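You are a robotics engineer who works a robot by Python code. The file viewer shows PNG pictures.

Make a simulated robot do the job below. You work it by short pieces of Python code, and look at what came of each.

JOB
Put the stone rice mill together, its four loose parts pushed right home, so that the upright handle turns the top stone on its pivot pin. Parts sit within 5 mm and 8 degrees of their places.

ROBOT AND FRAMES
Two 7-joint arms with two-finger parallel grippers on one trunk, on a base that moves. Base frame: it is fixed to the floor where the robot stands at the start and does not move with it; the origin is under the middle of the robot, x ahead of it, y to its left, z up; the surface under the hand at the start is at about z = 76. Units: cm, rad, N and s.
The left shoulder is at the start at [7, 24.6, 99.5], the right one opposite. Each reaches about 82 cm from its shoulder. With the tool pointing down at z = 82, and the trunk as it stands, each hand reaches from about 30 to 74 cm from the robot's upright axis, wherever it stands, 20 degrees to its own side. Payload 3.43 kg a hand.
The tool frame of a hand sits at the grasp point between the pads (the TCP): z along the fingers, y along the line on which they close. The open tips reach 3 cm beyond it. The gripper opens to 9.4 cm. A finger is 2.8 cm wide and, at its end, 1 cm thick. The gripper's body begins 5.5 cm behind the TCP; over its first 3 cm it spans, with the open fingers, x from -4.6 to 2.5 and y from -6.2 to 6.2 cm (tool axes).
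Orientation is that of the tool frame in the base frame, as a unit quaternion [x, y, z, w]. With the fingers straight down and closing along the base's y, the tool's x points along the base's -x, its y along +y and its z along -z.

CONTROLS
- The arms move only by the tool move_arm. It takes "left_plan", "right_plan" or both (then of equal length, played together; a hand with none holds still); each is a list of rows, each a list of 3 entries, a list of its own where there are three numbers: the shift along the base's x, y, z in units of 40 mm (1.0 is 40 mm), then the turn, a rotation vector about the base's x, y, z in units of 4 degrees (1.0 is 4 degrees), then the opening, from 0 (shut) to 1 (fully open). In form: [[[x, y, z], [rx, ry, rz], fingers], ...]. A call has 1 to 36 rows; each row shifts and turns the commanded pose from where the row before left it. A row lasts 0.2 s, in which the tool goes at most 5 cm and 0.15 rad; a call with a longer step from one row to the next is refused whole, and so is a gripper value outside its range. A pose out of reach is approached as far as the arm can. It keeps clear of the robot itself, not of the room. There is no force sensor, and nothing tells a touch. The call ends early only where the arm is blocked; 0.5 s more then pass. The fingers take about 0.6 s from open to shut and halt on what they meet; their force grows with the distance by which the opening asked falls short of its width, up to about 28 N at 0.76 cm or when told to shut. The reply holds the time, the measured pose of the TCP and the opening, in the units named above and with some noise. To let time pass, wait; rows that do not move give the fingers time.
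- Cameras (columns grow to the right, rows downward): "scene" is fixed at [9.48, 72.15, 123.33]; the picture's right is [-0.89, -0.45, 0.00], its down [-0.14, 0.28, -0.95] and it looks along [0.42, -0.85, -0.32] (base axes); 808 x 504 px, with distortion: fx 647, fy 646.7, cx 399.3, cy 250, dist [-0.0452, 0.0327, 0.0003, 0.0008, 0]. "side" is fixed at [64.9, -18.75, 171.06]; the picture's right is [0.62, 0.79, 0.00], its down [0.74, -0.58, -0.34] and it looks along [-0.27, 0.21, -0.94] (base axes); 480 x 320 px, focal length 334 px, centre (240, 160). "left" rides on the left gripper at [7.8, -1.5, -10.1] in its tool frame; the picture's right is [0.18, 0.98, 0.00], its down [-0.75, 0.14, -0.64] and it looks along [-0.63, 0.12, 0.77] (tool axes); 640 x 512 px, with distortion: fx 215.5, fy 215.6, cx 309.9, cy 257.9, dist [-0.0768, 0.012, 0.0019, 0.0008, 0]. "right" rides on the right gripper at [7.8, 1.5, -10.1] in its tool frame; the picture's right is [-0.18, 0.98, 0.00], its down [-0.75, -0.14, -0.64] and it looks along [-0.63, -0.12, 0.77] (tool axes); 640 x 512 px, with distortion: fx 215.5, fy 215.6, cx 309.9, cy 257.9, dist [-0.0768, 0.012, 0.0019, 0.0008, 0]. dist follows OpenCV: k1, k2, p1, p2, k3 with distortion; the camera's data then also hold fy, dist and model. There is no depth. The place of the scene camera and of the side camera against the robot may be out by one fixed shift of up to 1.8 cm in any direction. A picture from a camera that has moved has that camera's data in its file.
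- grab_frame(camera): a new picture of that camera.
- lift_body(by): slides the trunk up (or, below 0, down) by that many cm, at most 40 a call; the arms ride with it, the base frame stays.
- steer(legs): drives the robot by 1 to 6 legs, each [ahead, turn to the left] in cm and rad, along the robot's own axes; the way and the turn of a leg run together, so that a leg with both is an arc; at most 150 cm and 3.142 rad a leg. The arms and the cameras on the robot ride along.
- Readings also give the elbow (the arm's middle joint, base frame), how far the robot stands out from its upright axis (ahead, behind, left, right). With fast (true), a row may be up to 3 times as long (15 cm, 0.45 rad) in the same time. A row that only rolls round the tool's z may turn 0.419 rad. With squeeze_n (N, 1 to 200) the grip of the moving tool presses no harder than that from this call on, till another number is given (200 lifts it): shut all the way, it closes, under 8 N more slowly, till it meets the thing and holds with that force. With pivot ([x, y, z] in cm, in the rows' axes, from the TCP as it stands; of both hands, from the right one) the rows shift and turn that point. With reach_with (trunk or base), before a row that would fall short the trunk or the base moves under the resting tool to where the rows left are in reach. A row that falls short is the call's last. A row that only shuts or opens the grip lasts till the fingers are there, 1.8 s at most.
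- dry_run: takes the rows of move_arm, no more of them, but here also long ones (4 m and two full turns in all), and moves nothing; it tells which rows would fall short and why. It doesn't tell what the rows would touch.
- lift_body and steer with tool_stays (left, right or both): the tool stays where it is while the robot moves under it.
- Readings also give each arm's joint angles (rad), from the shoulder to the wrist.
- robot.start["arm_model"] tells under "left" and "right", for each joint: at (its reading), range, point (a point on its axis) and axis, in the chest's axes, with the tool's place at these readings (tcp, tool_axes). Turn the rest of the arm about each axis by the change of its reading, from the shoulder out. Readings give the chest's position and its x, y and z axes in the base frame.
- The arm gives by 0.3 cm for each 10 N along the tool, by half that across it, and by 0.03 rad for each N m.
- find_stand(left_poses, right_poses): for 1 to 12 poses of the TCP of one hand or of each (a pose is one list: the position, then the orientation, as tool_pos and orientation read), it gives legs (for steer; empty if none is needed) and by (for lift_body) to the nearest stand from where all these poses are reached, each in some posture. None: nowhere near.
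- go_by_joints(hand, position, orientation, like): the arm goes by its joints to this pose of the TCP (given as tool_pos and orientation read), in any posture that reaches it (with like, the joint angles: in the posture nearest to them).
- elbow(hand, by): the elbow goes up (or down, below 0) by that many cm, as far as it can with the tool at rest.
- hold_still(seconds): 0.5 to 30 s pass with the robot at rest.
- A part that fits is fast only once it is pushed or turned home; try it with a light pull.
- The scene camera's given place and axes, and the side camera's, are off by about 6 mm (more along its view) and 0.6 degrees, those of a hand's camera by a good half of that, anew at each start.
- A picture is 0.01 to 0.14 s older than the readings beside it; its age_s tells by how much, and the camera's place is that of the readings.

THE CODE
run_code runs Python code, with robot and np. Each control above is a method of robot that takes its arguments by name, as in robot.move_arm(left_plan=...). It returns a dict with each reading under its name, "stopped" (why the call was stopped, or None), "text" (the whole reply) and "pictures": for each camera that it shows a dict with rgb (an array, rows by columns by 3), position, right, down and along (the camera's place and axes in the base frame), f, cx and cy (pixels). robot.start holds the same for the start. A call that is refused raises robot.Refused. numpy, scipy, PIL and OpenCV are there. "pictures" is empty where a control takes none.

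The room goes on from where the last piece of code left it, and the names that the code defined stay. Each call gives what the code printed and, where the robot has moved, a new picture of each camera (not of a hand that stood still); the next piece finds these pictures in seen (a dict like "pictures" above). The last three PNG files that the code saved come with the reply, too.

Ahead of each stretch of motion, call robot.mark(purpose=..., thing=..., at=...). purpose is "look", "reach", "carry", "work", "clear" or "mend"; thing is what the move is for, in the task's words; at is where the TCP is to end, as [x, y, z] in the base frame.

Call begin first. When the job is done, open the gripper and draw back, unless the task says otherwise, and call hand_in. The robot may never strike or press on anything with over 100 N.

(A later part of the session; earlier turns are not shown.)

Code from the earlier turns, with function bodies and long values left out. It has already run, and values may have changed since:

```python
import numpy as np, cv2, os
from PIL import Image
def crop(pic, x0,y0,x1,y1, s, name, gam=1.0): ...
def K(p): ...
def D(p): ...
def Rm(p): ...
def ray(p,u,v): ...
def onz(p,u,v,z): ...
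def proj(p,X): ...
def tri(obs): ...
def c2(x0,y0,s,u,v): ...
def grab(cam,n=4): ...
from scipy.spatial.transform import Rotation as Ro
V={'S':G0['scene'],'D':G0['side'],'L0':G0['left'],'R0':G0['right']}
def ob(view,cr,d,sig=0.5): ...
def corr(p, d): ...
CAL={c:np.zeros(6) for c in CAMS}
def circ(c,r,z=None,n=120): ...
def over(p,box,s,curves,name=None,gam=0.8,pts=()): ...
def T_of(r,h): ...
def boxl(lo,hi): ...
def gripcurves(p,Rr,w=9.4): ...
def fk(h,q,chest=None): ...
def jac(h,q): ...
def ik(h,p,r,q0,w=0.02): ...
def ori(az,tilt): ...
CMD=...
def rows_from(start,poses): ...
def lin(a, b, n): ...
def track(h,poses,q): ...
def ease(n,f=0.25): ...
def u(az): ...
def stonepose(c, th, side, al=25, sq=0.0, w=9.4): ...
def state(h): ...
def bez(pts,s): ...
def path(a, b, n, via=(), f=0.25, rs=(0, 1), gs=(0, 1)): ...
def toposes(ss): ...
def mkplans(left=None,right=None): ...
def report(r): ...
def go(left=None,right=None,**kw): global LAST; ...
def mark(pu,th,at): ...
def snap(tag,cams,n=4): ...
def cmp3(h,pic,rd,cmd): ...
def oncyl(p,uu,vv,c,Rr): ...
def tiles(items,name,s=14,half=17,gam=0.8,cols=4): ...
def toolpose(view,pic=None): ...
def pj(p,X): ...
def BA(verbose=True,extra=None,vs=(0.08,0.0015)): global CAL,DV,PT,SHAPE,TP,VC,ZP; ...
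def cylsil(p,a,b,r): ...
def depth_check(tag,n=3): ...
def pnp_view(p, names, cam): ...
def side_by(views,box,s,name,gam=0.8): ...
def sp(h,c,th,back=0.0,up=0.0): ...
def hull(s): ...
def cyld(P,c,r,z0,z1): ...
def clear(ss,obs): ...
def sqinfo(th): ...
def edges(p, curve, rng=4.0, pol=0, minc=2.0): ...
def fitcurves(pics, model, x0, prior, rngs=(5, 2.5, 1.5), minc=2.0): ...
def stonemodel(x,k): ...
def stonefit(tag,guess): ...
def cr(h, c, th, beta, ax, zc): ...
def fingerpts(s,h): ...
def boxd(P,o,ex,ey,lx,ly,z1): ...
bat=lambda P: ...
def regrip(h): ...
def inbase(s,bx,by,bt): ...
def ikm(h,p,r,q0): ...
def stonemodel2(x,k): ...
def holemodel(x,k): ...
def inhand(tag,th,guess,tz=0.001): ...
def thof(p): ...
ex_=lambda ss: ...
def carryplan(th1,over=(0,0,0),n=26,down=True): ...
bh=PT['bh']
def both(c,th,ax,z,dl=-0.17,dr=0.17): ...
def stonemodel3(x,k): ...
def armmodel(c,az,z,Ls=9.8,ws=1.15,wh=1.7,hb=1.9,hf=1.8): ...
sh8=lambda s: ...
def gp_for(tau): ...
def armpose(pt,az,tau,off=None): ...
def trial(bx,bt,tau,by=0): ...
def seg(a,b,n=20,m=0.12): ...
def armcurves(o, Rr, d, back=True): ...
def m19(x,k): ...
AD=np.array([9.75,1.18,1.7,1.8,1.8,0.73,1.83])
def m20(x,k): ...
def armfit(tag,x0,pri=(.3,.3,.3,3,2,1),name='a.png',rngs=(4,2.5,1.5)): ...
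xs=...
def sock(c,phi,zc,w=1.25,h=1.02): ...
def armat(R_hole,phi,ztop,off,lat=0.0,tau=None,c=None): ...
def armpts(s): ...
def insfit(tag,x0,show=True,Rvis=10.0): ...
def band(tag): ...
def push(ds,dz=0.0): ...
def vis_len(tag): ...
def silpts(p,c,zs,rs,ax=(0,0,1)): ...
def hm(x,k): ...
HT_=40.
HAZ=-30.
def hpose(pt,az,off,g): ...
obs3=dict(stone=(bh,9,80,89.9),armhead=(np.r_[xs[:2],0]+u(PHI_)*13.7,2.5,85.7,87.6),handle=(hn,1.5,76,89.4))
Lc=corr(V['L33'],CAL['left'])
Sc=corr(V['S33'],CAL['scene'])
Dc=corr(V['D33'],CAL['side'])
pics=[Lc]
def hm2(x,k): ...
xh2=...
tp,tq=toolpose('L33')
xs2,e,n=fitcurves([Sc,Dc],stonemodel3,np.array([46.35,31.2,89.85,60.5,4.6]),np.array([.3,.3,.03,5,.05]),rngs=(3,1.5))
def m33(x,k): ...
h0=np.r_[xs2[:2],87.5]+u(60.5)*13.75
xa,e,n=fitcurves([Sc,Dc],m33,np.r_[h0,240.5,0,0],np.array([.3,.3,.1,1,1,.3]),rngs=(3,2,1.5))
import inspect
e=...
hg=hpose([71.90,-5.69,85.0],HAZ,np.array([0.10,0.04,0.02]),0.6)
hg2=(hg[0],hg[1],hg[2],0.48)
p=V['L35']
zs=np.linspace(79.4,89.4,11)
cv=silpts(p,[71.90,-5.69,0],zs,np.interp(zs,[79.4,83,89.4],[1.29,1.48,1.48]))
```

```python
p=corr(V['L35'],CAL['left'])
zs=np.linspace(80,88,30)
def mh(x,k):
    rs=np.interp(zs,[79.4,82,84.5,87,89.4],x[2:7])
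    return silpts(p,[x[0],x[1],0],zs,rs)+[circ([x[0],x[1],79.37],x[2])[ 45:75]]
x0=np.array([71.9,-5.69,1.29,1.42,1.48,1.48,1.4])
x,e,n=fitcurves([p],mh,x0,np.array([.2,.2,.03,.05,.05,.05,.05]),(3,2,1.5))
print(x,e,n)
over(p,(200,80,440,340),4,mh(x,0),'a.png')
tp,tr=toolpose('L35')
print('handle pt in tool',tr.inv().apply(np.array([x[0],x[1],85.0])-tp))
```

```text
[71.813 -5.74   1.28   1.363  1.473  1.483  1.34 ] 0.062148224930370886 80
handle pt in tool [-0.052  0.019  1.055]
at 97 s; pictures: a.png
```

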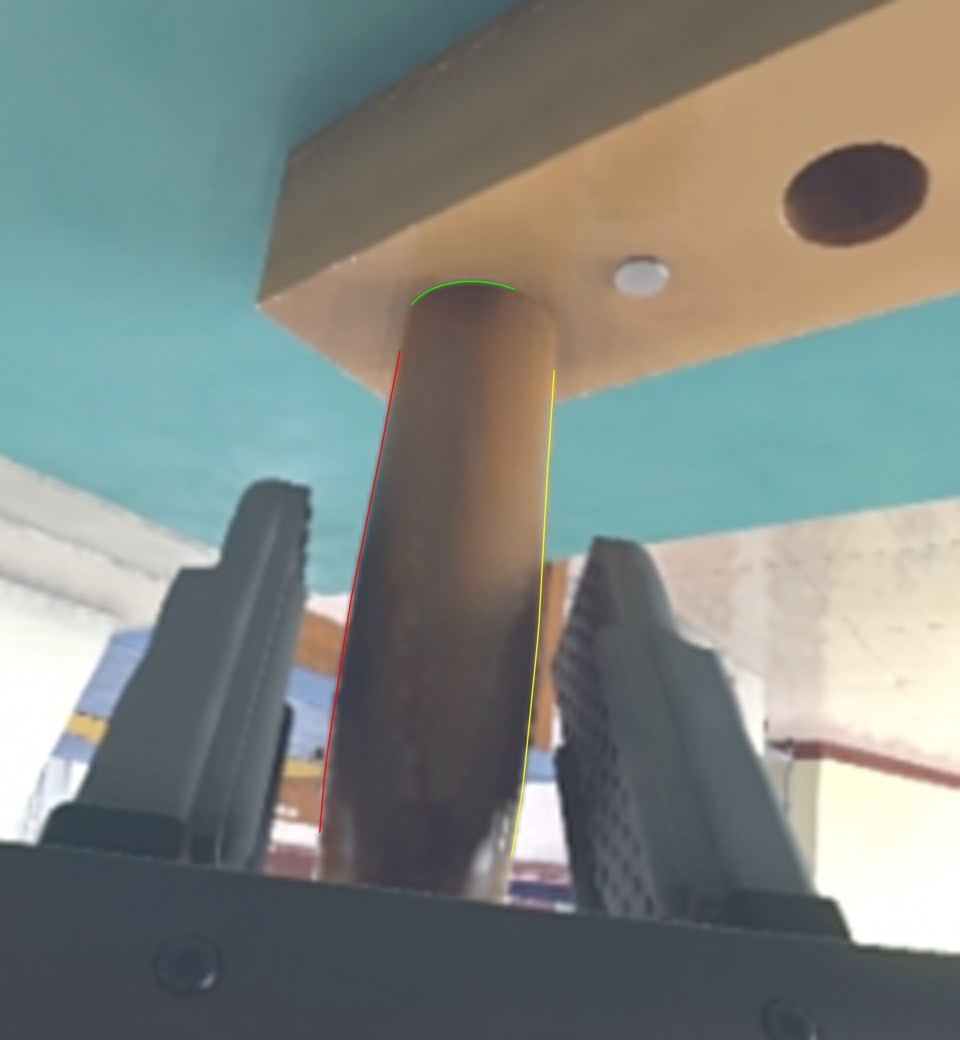

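```python
s=state('left')
go(left=[(s[0],s[1],s[2],0.36),(s[0],s[1],s[2],0.22)],squeeze_n=7)
s=state('left')
go(left=[(s[0],s[1],s[2],0.0)],squeeze_n=22)
snap('36',['left','scene'],4)
p=corr(V['L36'],CAL['left'])
x2,e,n=fitcurves([p],mh,x,np.array([.2,.2,.02,.02,.02,.02,.05]),(3,2,1.5))
print(x2,e,n)
over(p,(200,80,440,340),4,mh(x2,0),'a.png')
tp,tr=toolpose('L36')
print('handle pt in tool',tr.inv().apply(np.array([x2[0],x2[1],85.0])-tp))
```

```text
t 98.4 stopped None chest [-0.05, -0.01, 99.65]
left [71.22 -5.43 85.83] err [ 0.09 -0.09 -0.07] rot [0.19 0.27 0.2 ] w 3.42 q [1.888, -0.031, 0.951, 0.906, -0.958, -0.761, 0.565] elb [34.98, 21.05, 106.79]
right [ 37.97 -27.88  97.84] err [-0.03  0.12 -0.16] rot [ 0.1   0.01 -0.28] w 9.42 q [2.738, 1.414, 0.789, 2.04, -0.162, -1.958, 2.71] elb [11.33, -52.93, 104.89]
t 98.8 stopped None chest [-0.05, -0.03, 99.65]
left [71.19 -5.4  85.82] err [ 0.06 -0.06 -0.08] rot [0.09 0.29 0.16] w 3.38 q [1.888, -0.028, 0.951, 0.911, -0.96, -0.757, 0.567] elb [34.99, 21.3, 107.08]
right [ 37.99 -28.02  97.78] err [-0.01 -0.02 -0.22] rot [ 0.1   0.01 -0.28] w 9.42 q [2.738, 1.414, 0.789, 2.04, -0.162, -1.958, 2.71] elb [11.33, -52.93, 104.89]
[71.822 -5.816  1.266  1.375  1.453  1.464  1.339] 0.08484137245188955 86
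handle pt in tool [-0.056 -0.002  1.081]
at 99 s; pictures: scene, left, side, a.png
```

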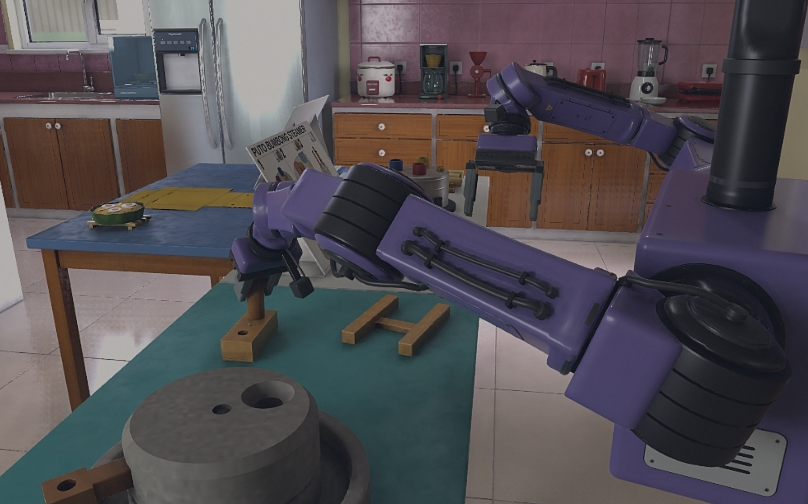

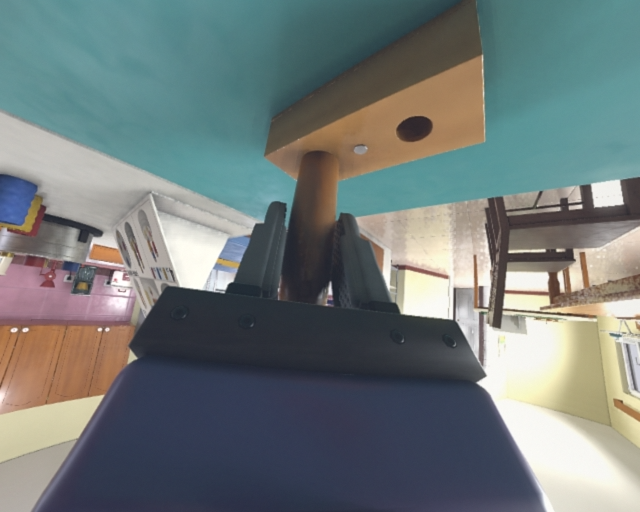

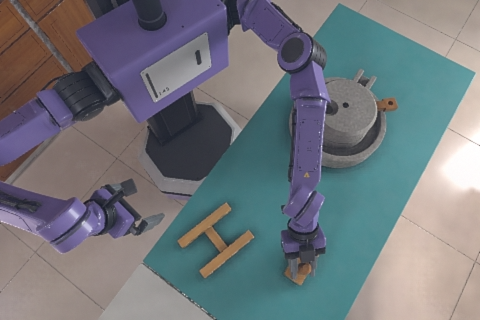

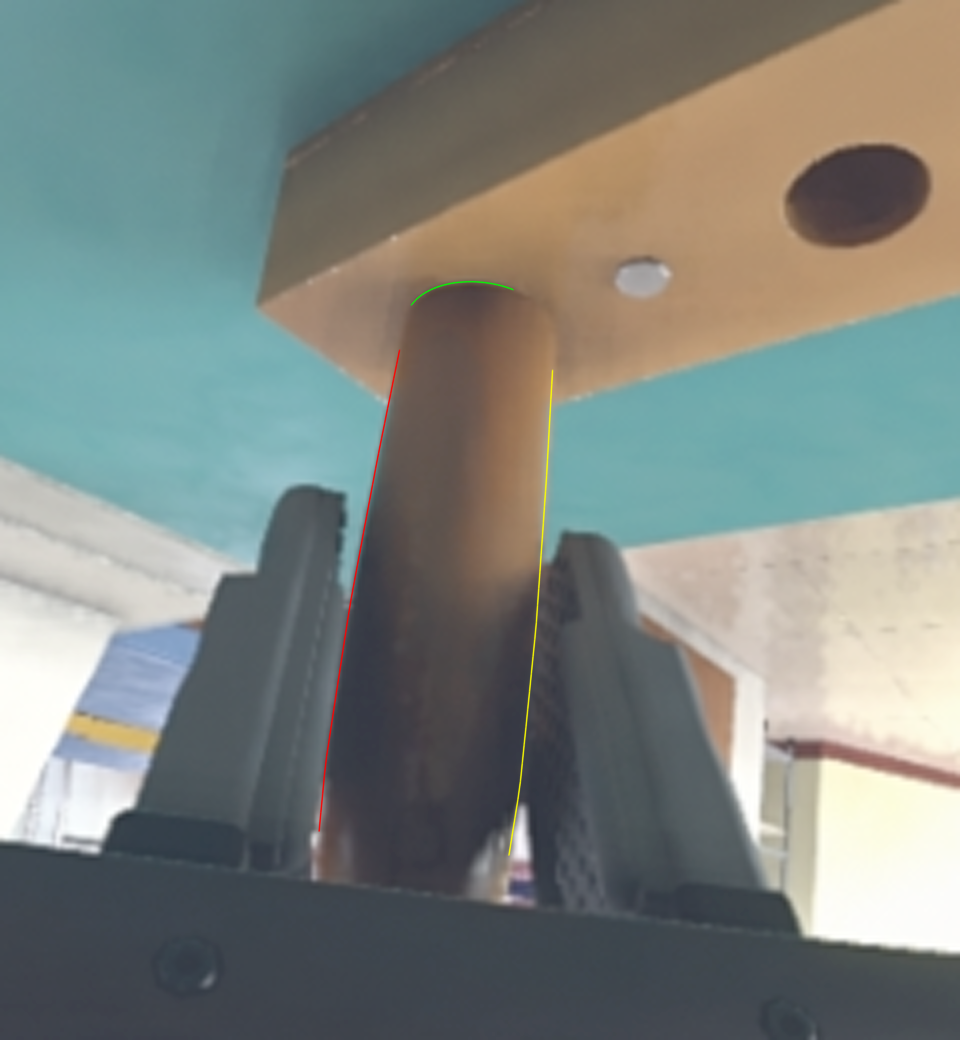

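```python
snap('37',['left','side'],4)
p=corr(V['L37'],CAL['left'])
tp,tr=toolpose('L37')
def padl(w):
    return [tp+tr.apply(np.array([[1.4,sg*w/2,-4],[1.4,sg*w/2,2.0],[0.8,sg*w/2,3.0],[-0.8,sg*w/2,3.0],[-1.4,sg*w/2,2],[-1.4,sg*w/2,-4]])) for sg in(-1,1)]
over(p,(250,180,380,320),7,padl(3.38)+padl(2.95),'a.png',gam=0.55)
crop(V['L37'],250,180,380,320,7,'b.png',0.5)
crop(V['D37'],280,245,325,290,20,'c.png')
print(LAST['text'])
```

```text
time: 98.8
left_tool_pos: [71.19, -5.4, 85.82]
left_orientation: [0.242, 0.909, -0.088, 0.328]
left_gripper_width: 3.38
left_joint angles: [1.888, -0.028, 0.951, 0.911, -0.96, -0.757, 0.567]
left_elbow: [34.99, 21.3, 107.08]
right_tool_pos: [37.99, -28.02, 97.78]
right_orientation: [0.624, 0.74, 0.162, -0.192]
right_gripper_width: 9.42
right_joint angles: [2.738, 1.414, 0.789, 2.04, -0.162, -1.958, 2.71]
right_elbow: [11.33, -52.93, 104.89]
left joints allow a turn about the tool's z of: [3.665, -2.967]
trunk travel left (down, up): [-57.5, 26.5]
robot x, y, heading: [-0.19, -0.4, 0.003]
stands out: [75.0, 27.2, 31.1, 60.0]
chest position: [-0.05, -0.03, 99.65]
chest axes: [[1.0, 0.0, -0.0001], [0.0, 1.0, 0.0003], [0.0001, -0.0003, 1.0]]
at 99 s; pictures: a.png, b.png, c.png
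```

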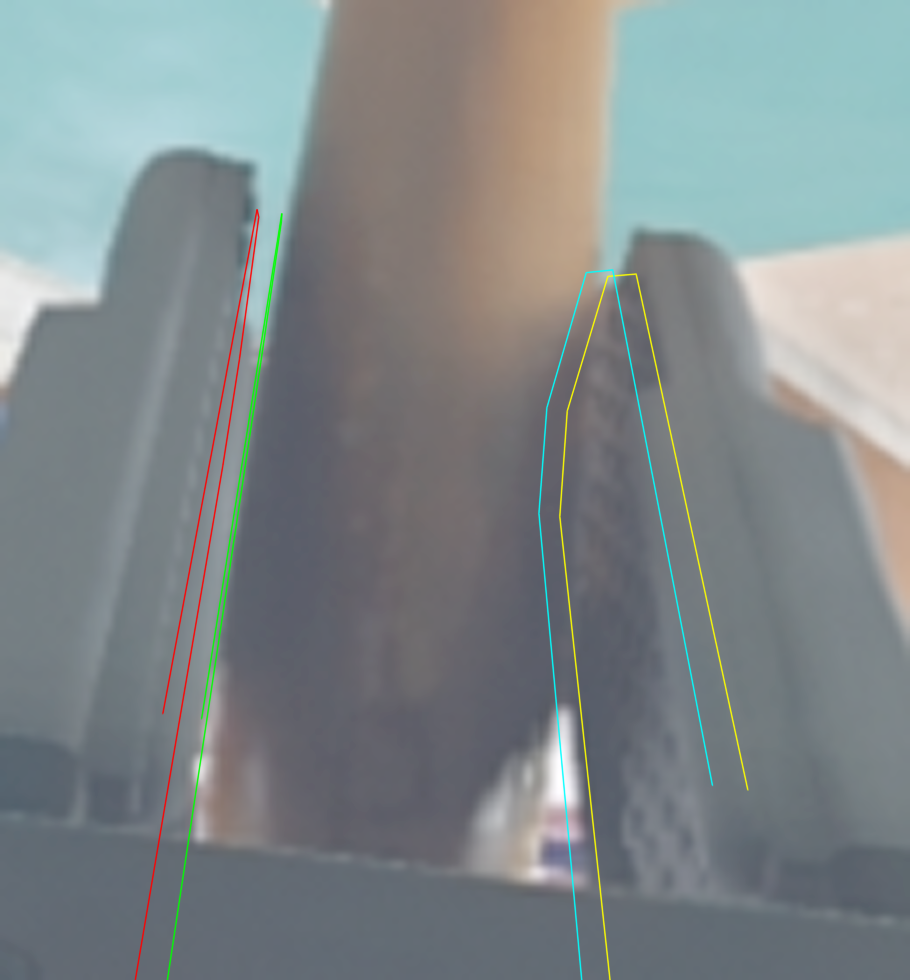

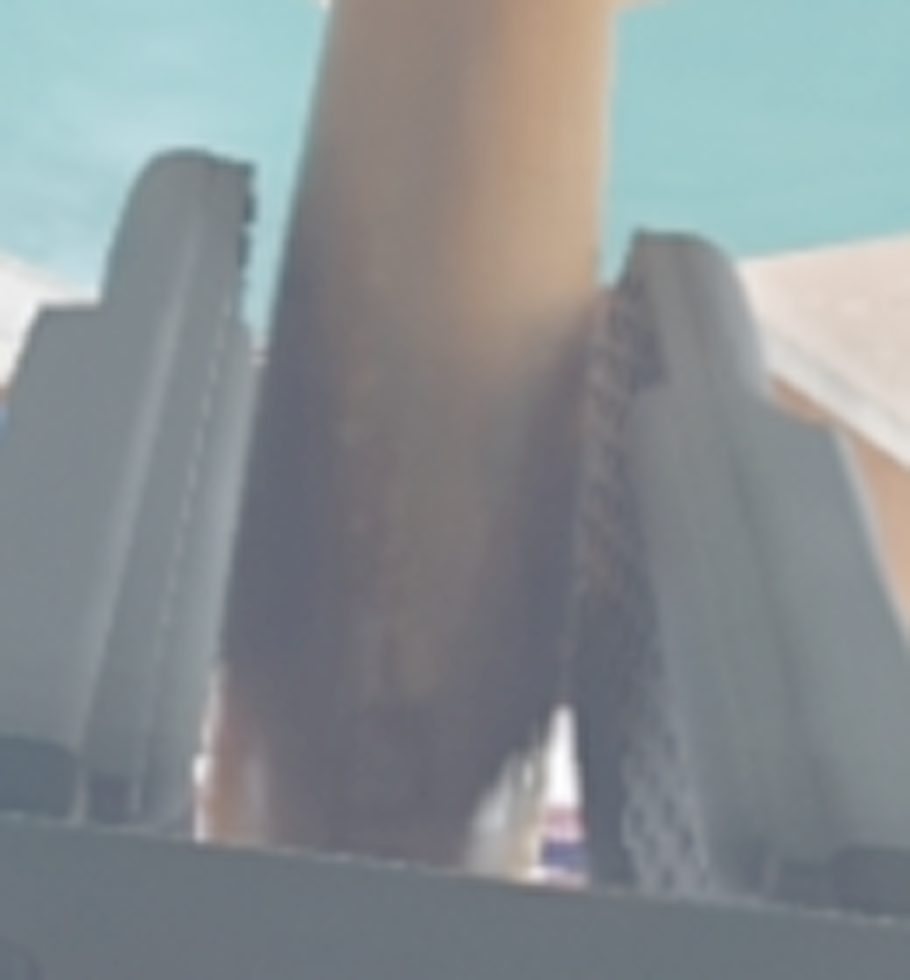

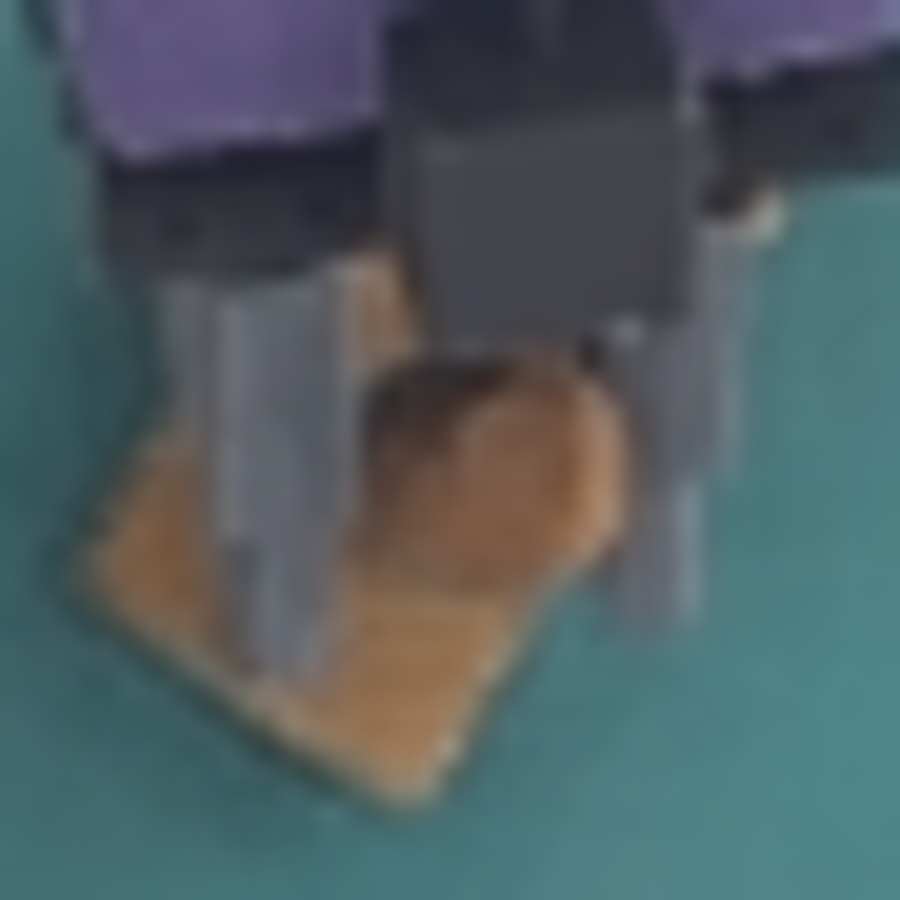

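```python
s=state('left')
e_=(s[0]+[0,0,5.5],s[1],s[2],0.0)
mark('carry','upright handle',[52.7,42.8,93.9])
go(left=path(s,e_,6,f=0.4))
snap('38',['left','scene','side'],4)
crop(V['L38'],200,80,440,340,4,'a.png',0.8)
crop(V['S38'],180,190,340,370,6,'b.png',0.7)
```

```text
t 100.4 stopped None chest [0.15, -0.09, 99.8]
left [71.15 -5.32 91.34] err [ 0.02  0.02 -0.06] rot [0.19 0.27 0.2 ] w 3.38 q [1.943, -0.017, 1.033, 0.876, -0.906, -0.888, 0.555] elb [34.29, 21.93, 108.87]
right [ 37.99 -28.    97.78] err [-0.01  0.   -0.22] rot [ 0.1   0.01 -0.28] w 9.42 q [2.735, 1.417, 0.787, 2.044, -0.168, -1.955, 2.709] elb [11.32, -53.05, 104.52]
at 100 s; pictures: scene, left, side, a.png, b.png
```

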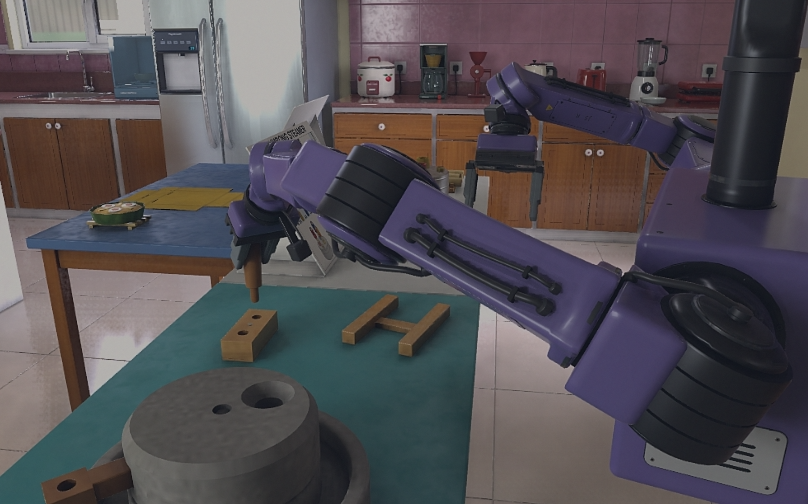

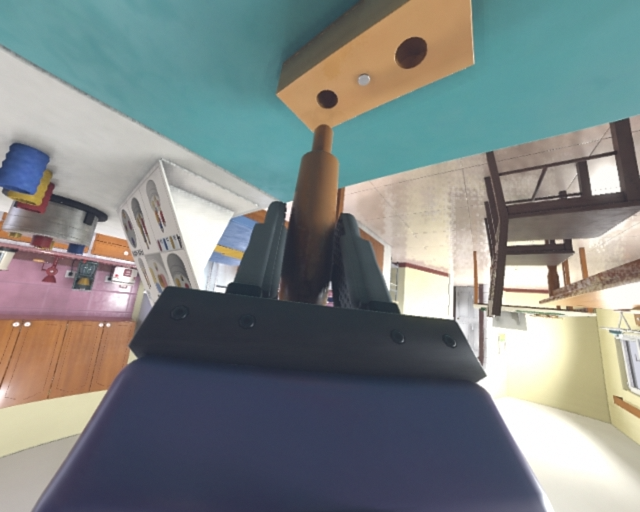

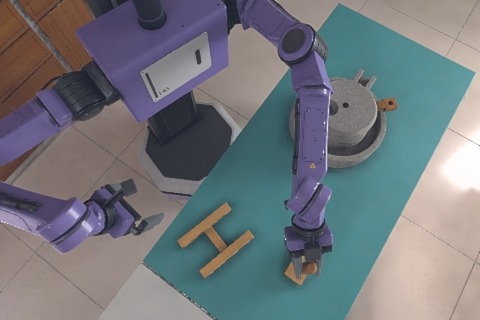

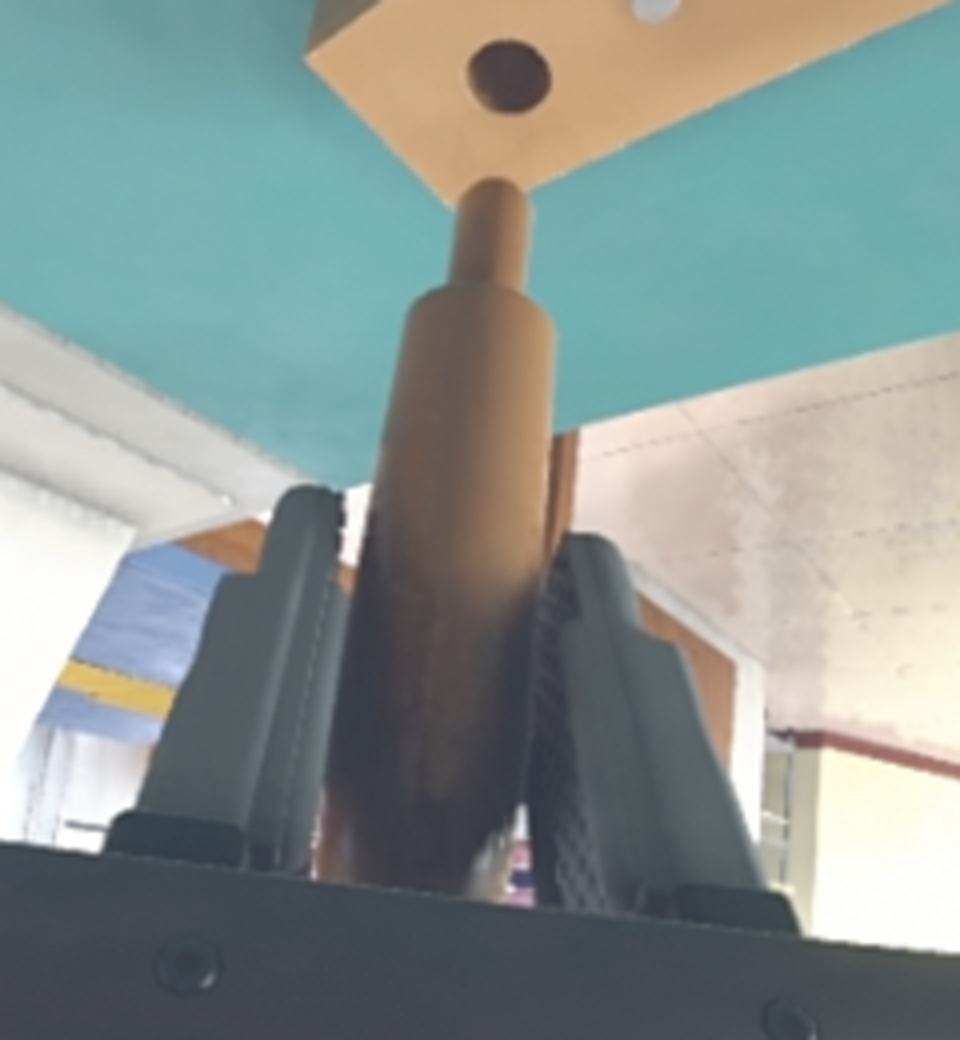

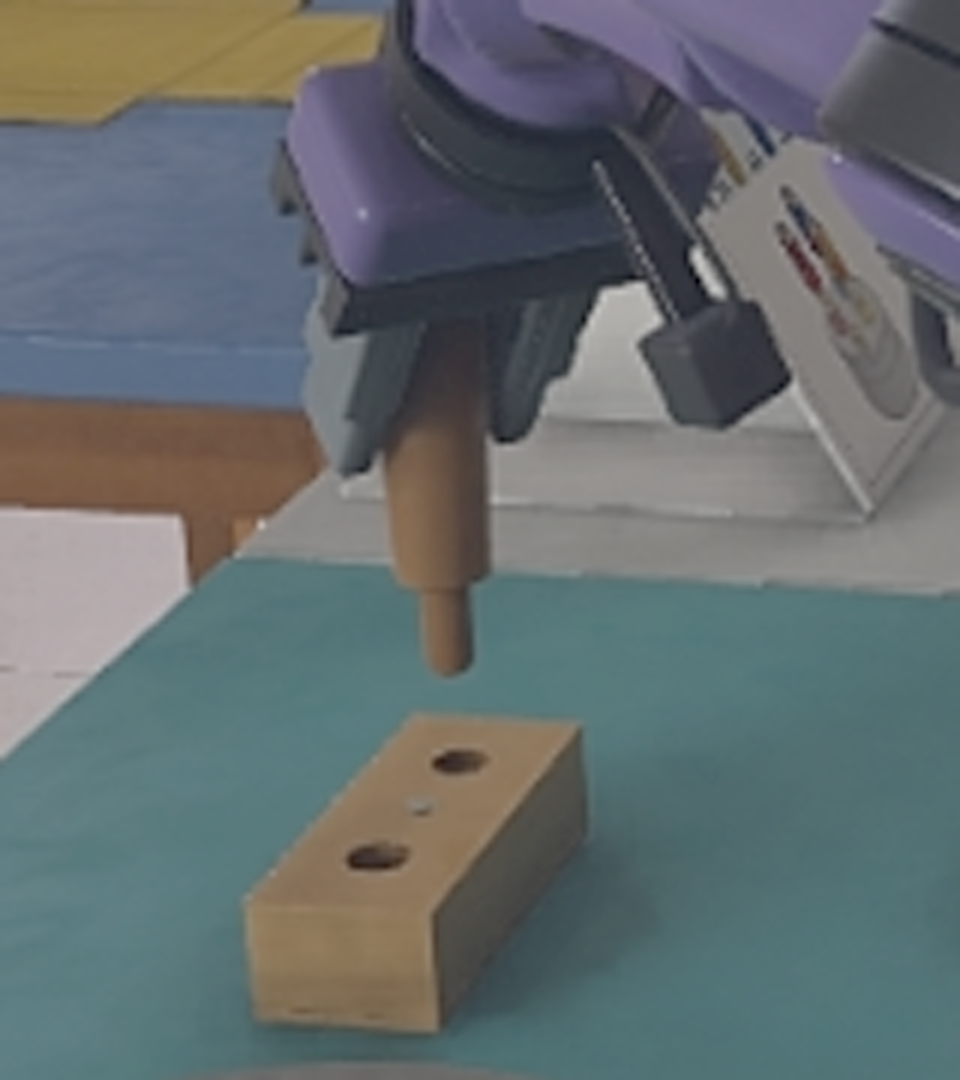

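```python
pl=corr(V['L38'],CAL['left']);ps=corr(V['S38'],CAL['scene'])
tp,tr=toolpose('L38')
def hmodel(p,c,ax,rt,lt,rs=(1.28,1.37,1.46,1.47),top=3.0):
    ax=np.array(ax,float);ax/=np.linalg.norm(ax)
    zs=np.linspace(0.5,top,14)
    cs=silpts(p,c,zs,np.interp(zs,[0,2.6,5.1,7.6],rs),ax)
    zt=np.linspace(-0.7,-lt+0.6,10)
    cs+=silpts(p,c,zt,np.full(10,rt),ax)
    d=p['position']-c;d=d-ax*(d@ax);d/=np.linalg.norm(d);n=np.cross(ax,d)
    t=np.linspace(-1.2,1.2,16)
    cs.append(c+rs[0]*(np.cos(t)[:,None]*d+np.sin(t)[:,None]*n))
    t=np.linspace(-0.7,0.7,8)
    cs.append(c-ax*lt+(rt-0.25)*(np.cos(t)[:,None]*d+np.sin(t)[:,None]*n))
    return cs
def m38(x,k):
    p=[pl,ps][k];c=x[:3]+(x[7:10] if k==1 else 0)
    return hmodel(p,c,[x[3],x[4],1],x[5],x[6])
c0=tp+tr.apply([-0.055,0.01,1.07])-[0,0,5.63]
x0=np.r_[c0,0,0,0.7,2.8,0,0,0]
xh,e,n=fitcurves([pl,ps],m38,x0,np.array([.05,.05,.05,.02,.02,.1,.3,.2,.2,.2]),(4,2.5,1.5))
print(c0,xh,e,n)
over(pl,(270,100,370,230),8,m38(xh,0),'a.png')
over(ps,(230,250,280,325),14,m38(xh,1),'b.png',gam=0.6)
SH_T=tr.inv().apply(xh[:3]-tp);AX_T=tr.inv().apply(np.array([xh[3],xh[4],1])/np.linalg.norm([xh[3],xh[4],1]))
print('shoulder in tool',SH_T,'axis in tool',AX_T, 'nominal',ori(HAZ,HT_).inv().apply([0,0,1]))
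print('tcp-cmd',tp-CMD['left'][0],np.degrees((tr*CMD['left'][1].inv()).as_rotvec()))
```

```text
[71.784 -5.698 84.779] [71.761 -5.695 84.83  -0.017  0.018  0.651  2.942  0.08  -0.094  0.125] 0.0938720399417649 144
shoulder in tool [3.536 0.009 5.339] axis in tool [-0.622  0.006 -0.783] nominal [-0.643  0.    -0.766]
tcp-cmd [ 0.016  0.001 -0.205] [-0.008  0.164  0.209]
at 100 s; pictures: a.png, b.png
```

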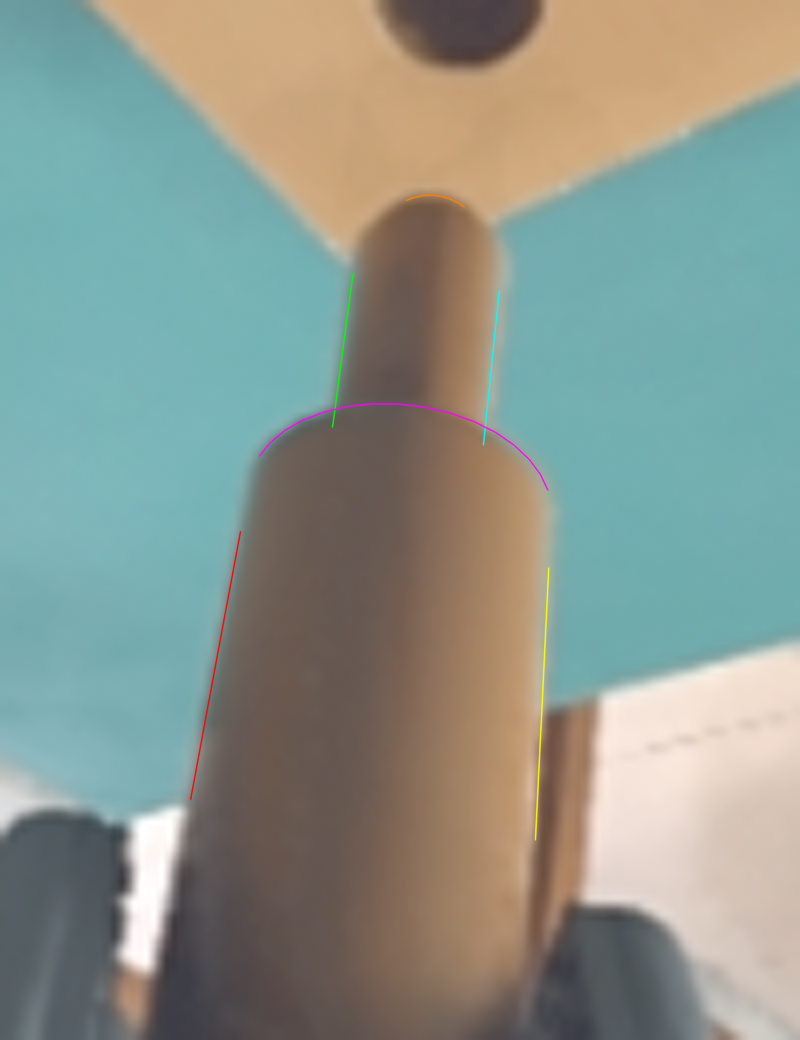

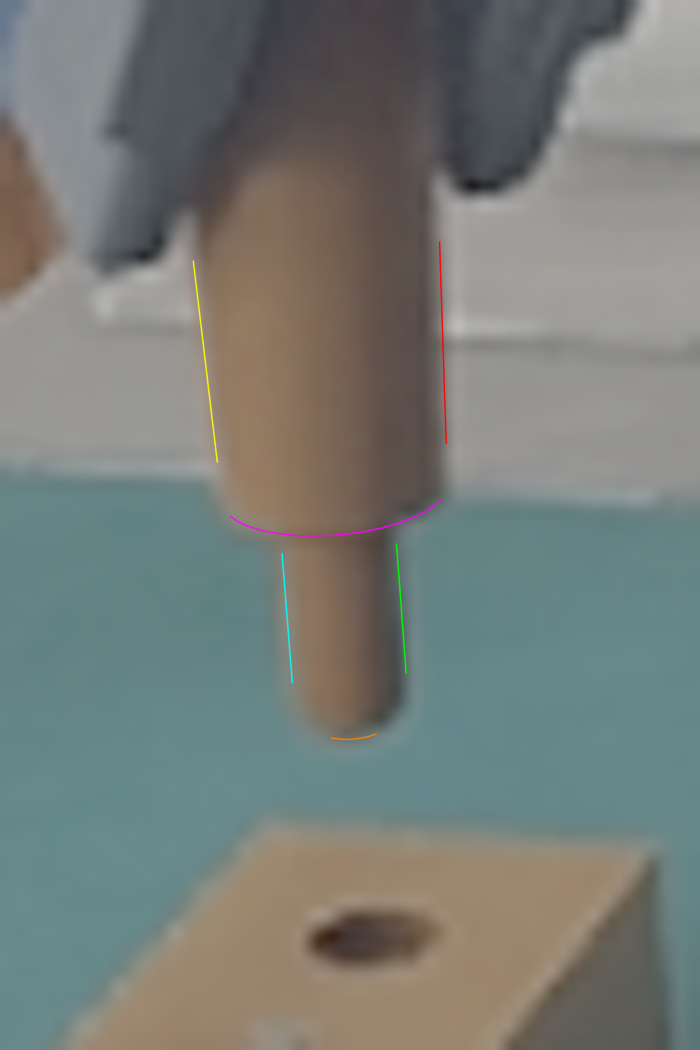

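```python
HOLE=np.array([53.22,43.32,87.32])
LT=2.95
def tippose(tip,az,tilt,off=np.zeros(3),g=0.0):
    R_=ori(az,tilt);return (np.array(tip)-R_.apply(SH_T-AX_T*LT)-off,az,tilt,g)
AZH,TH=48,37.5
hov=tippose(HOLE+[0,0,0.9],AZH,TH,np.array([0,0,-0.1]))
print(hov, ori(AZH,TH).apply(AX_T))
s=state('left')
pp=path(s,hov,20,via=[s[0]+[-1,3,7],np.array([61,24,104.]),hov[0]+[0,0,7]],f=0.3,rs=(0.03,0.88))
for q in pp:
    tip=q[0]+ori(q[1],q[2]).apply(SH_T-AX_T*LT);H=hull(q)
    print(q[0].round(1),round(q[1],1),tip.round(1),'clear stone',round(cyld(np.vstack([H,tip]),[46.4,31.3],9,80,89.9),1))
r=robot.dry_run(**mkplans(left=pp));print(r['text'])
fin=tippose(HOLE+[0,0,-LT-0.6],AZH,TH)
r=robot.dry_run(**mkplans(left=pp+[fin]));print(r['text'])
print(fin, cyld(hull(fin),[46.4,31.3],9,80,89.9))
```

```text
(array([52.951, 43.033, 97.658]), 48, 37.5, 0.0) [0.007 0.017 1.   ]
[71.1 -5.2 91.7] -30.0 [71.8 -5.6 82.4] clear stone 23.2
[70.9 -4.6 92.5] -30.0 [71.6 -5.1 83.2] clear stone 22.7
[70.5 -3.5 93.6] -27.8 [71.2 -3.9 84.3] clear stone 22.1
[69.8 -1.6 94.9] -24.0 [70.5 -1.9 85.6] clear stone 21.1
[69.   0.9 96.2] -19.1 [69.7  0.7 86.9] clear stone 19.9
[67.8  4.2 97.5] -13.1 [68.5  4.  88.2] clear stone 18.5
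[66.5  7.8 98.7] -6.5 [67.2  7.7 89.4] clear stone 17.1
[65.2 11.4 99.7] 0.0 [65.8 11.4 90.3] clear stone 16.0
[ 63.8  15.1 100.5] 6.6 [64.4 15.1 91.2] clear stone 14.8
[ 62.4  18.8 101.2] 13.1 [63.  18.9 91.8] clear stone 11.9
[ 61.   22.5 101.7] 19.7 [61.5 22.7 92.4] clear stone 8.8
[ 59.6  26.2 102.1] 26.2 [60.1 26.4 92.8] clear stone 6.2
[ 58.2  30.  102.3] 32.8 [58.6 30.2 93. ] clear stone 4.4
[ 56.7  33.7 102.3] 39.3 [57.1 34.  92.9] clear stone 3.6
[ 55.4  37.1 101.9] 45.4 [55.7 37.4 92.6] clear stone 3.4
[ 54.3  39.8 101.2] 48.0 [54.5 40.1 91.9] clear stone 3.6
[ 53.5  41.7 100.2] 48.0 [53.8 42.  90.8] clear stone 4.1
[53.1 42.8 98.9] 48.0 [53.3 43.  89.6] clear stone 4.6
[53. 43. 98.] 48.0 [53.2 43.3 88.7] clear stone 4.8
[53.  43.  97.7] 48.0 [53.2 43.3 88.3] clear stone 4.8
every row is in reach
every row is in reach
(array([52.951, 43.033, 93.108]), 48, 37.5, 0.0) 3.8800665298059887
at 100 s; pictures: scene, side
```

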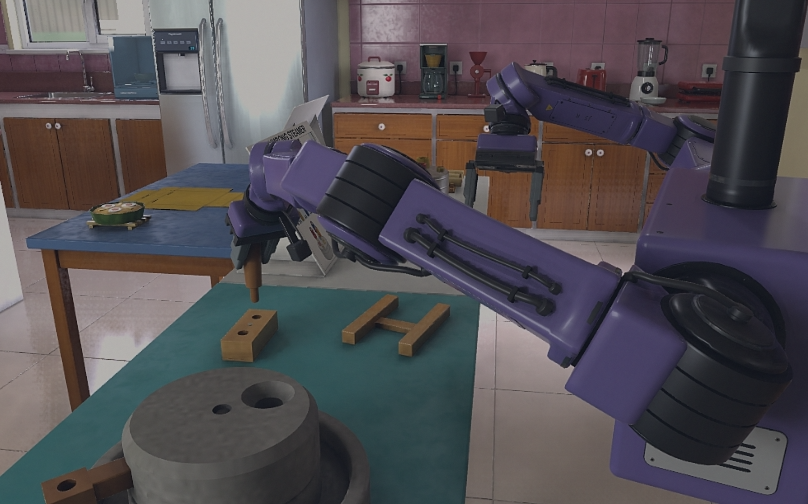

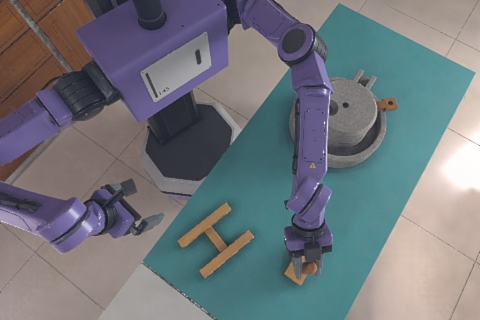

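```python
mark('carry','upright handle',[52.95,43.03,93.8])
go(left=pp)
snap('39',['left','scene','side'],5)
crop(V['L39'],230,40,410,260,5,'a.png',0.8)
crop(V['S39'],0,330,180,504,6,'b.png',0.6)
crop(V['D39'],330,60,430,150,10,'c.png')
```

```text
t 104.9 stopped None chest [-0.01, -0.02, 99.51]
left [53.09 43.13 97.63] err [ 0.14  0.1  -0.03] rot [-0.11  0.07 -0.07] w 3.38 q [2.955, 0.735, 0.175, 1.881, -1.108, -1.304, 1.81] elb [13.99, 44.05, 120.29]
right [ 37.99 -27.99  97.79] err [-0.01  0.01 -0.21] rot [ 0.1   0.01 -0.28] w 9.42 q [2.738, 1.412, 0.789, 2.039, -0.159, -1.962, 2.712] elb [11.6, -52.94, 104.87]
at 105 s; pictures: scene, left, side, a.png, b.png, c.png
```

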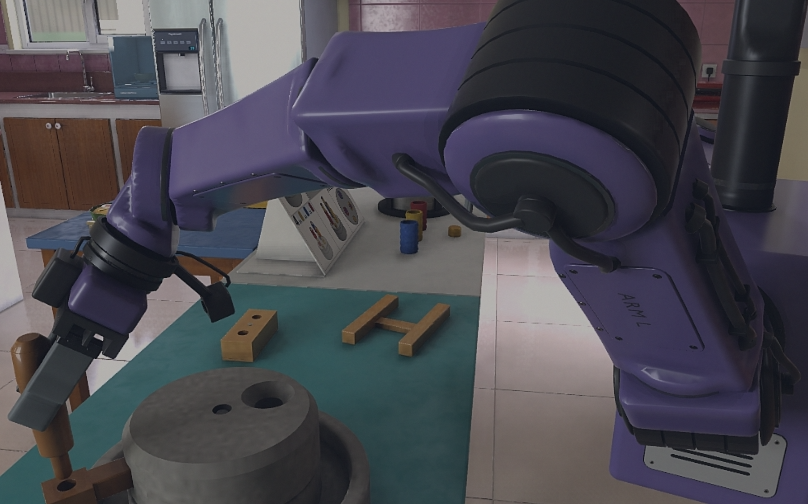

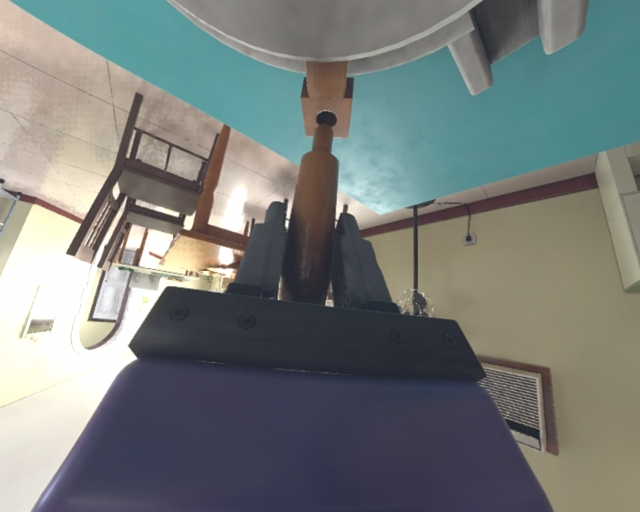

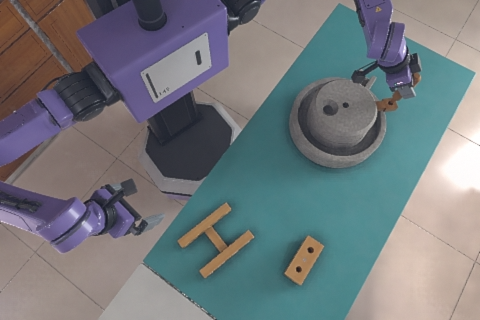

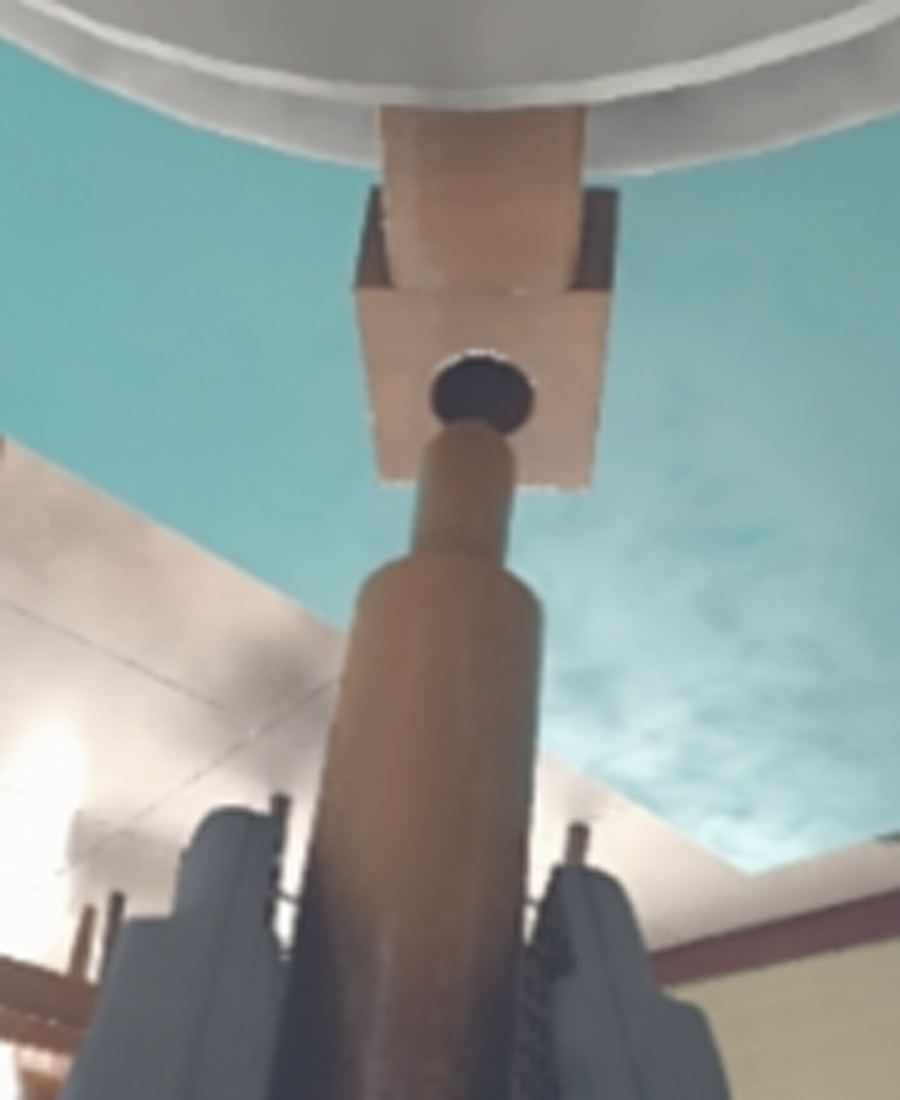

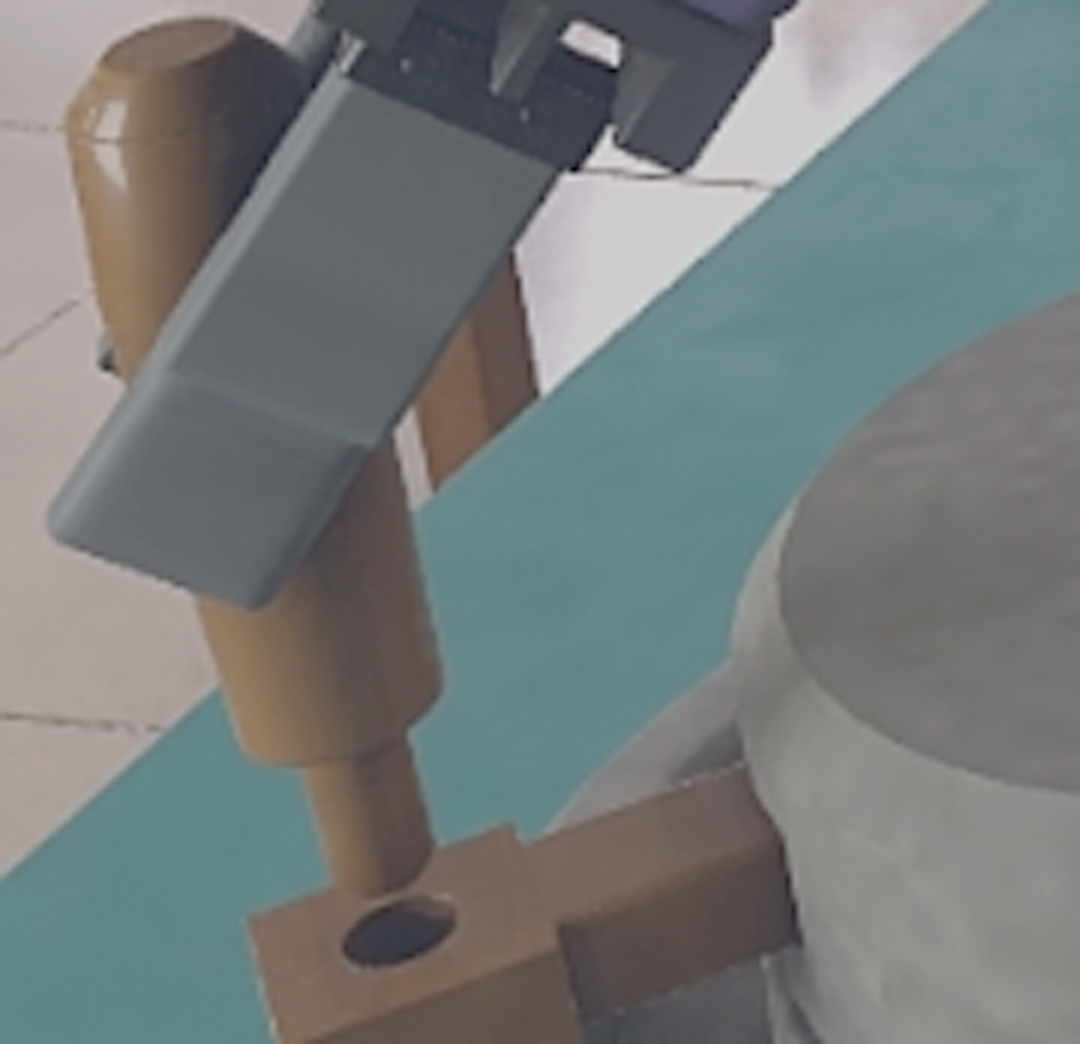

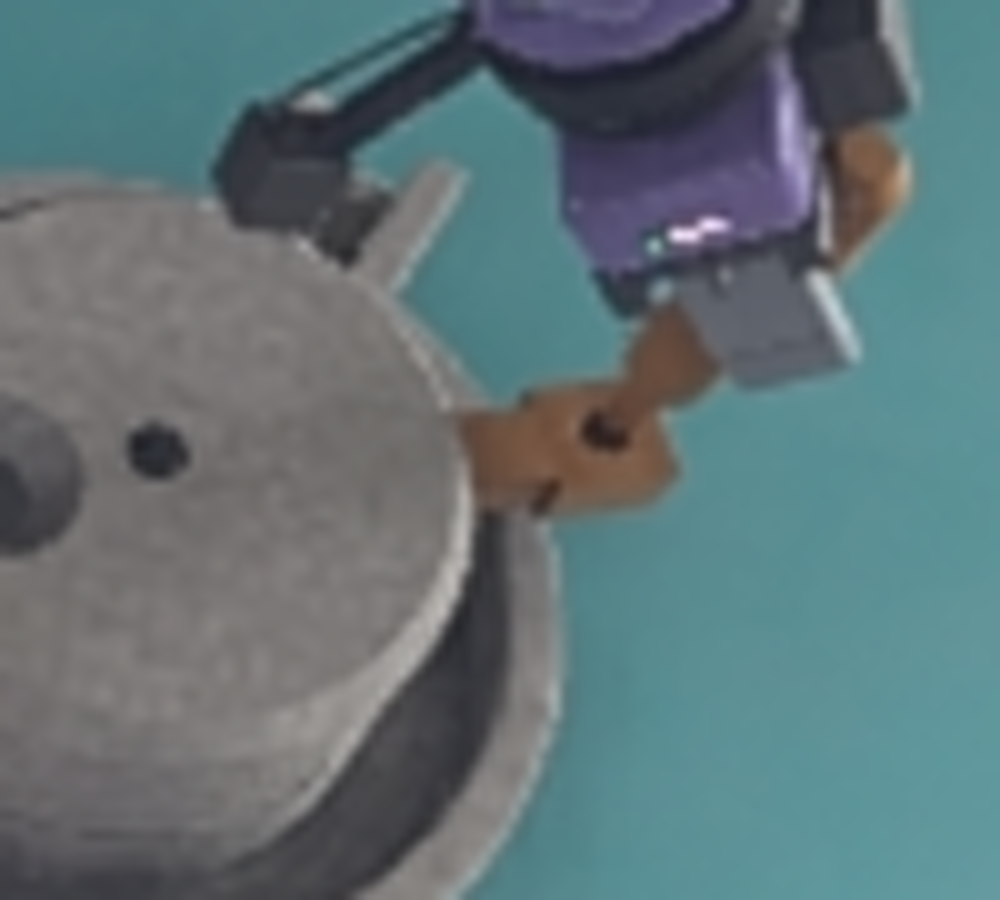

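```python
def fit_th(tag,hole0=HOLE,show=True,hole=True):
    pl=corr(V['L'+tag],CAL['left']);ps=corr(V['S'+tag],CAL['scene'])
    tp,tr=toolpose('L'+tag)
    c0=tp+tr.apply(SH_T);a0=tr.apply(AX_T)
    def mm(x,k):
        p=[pl,ps][k];d=(x[11:14] if k==1 else 0)
        cs=hmodel(p,x[:3]+d,[x[3],x[4],1],x[5],x[6],top=2.2 if k==1 else 3.0)
        if k==1:
            zs=np.linspace(6.6,8.2,8);ax=np.array([x[3],x[4],1]);ax/=np.linalg.norm(ax)
            S_=silpts(p,x[:3]+d,zs,np.full(8,x[14]),ax)
            # outer silhouette only
            cs.append(S_[0] if proj(p,S_[0])[0,0]<proj(p,S_[1])[0,0] else S_[1])
        if hole:
            h=circ(x[7:10]+d,x[10],n=48)
            q=pj(p,h);tipq=pj(p,(x[:3]+d-np.array([x[3],x[4],1])*(x[6]-0.4))[None])[0]
            cs.append(h)
        return cs
    x0=np.r_[c0,a0[0],a0[1],0.65,LT,hole0,0.73,0,0,0,1.5]
    x,e,n=fitcurves([pl,ps],mm,x0,np.array([.08,.08,.08,.02,.02,.03,.1,.2,.2,.1,.03,.25,.25,.25,.05]),(4,2.5,1.5))
    ax=np.array([x[3],x[4],1]);ax/=np.linalg.norm(ax);tip=x[:3]-ax*x[6]
    print('fit',x.round(3),e,n);print('pred shoulder',c0,'axis',a0,'tip',tip,'tip-hole',tip-x[7:10])
    print('axis at hole level - hole',x[:3]-ax*(x[2]-x[9])/ax[2]-x[7:10])
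    if show:
        over(pl,(280,85,375,200),9,mm(x,0),'a.png')
        over(ps,(0,325,130,504),6,mm(x,1),'b.png',gam=0.6)
    return x,pl,ps
x39,pl,ps=fit_th('39')
print(toolpose('L39')[0]-CMD['left'][0])
```

```text
fit [53.419 43.531 91.184  0.031  0.031  0.669  2.899 53.268 43.476 87.501
  0.734 -0.109 -0.093 -0.121  1.501] 0.09989575565222593 240
pred shoulder [53.414 43.522 91.2  ] axis [0.007 0.014 1.   ] tip [53.328 43.441 88.288] tip-hole [ 0.06  -0.036  0.787]
axis at hole level - hole [ 0.035 -0.06   0.   ]
[ 0.169  0.135 -0.071]
at 105 s; pictures: a.png, b.png
```

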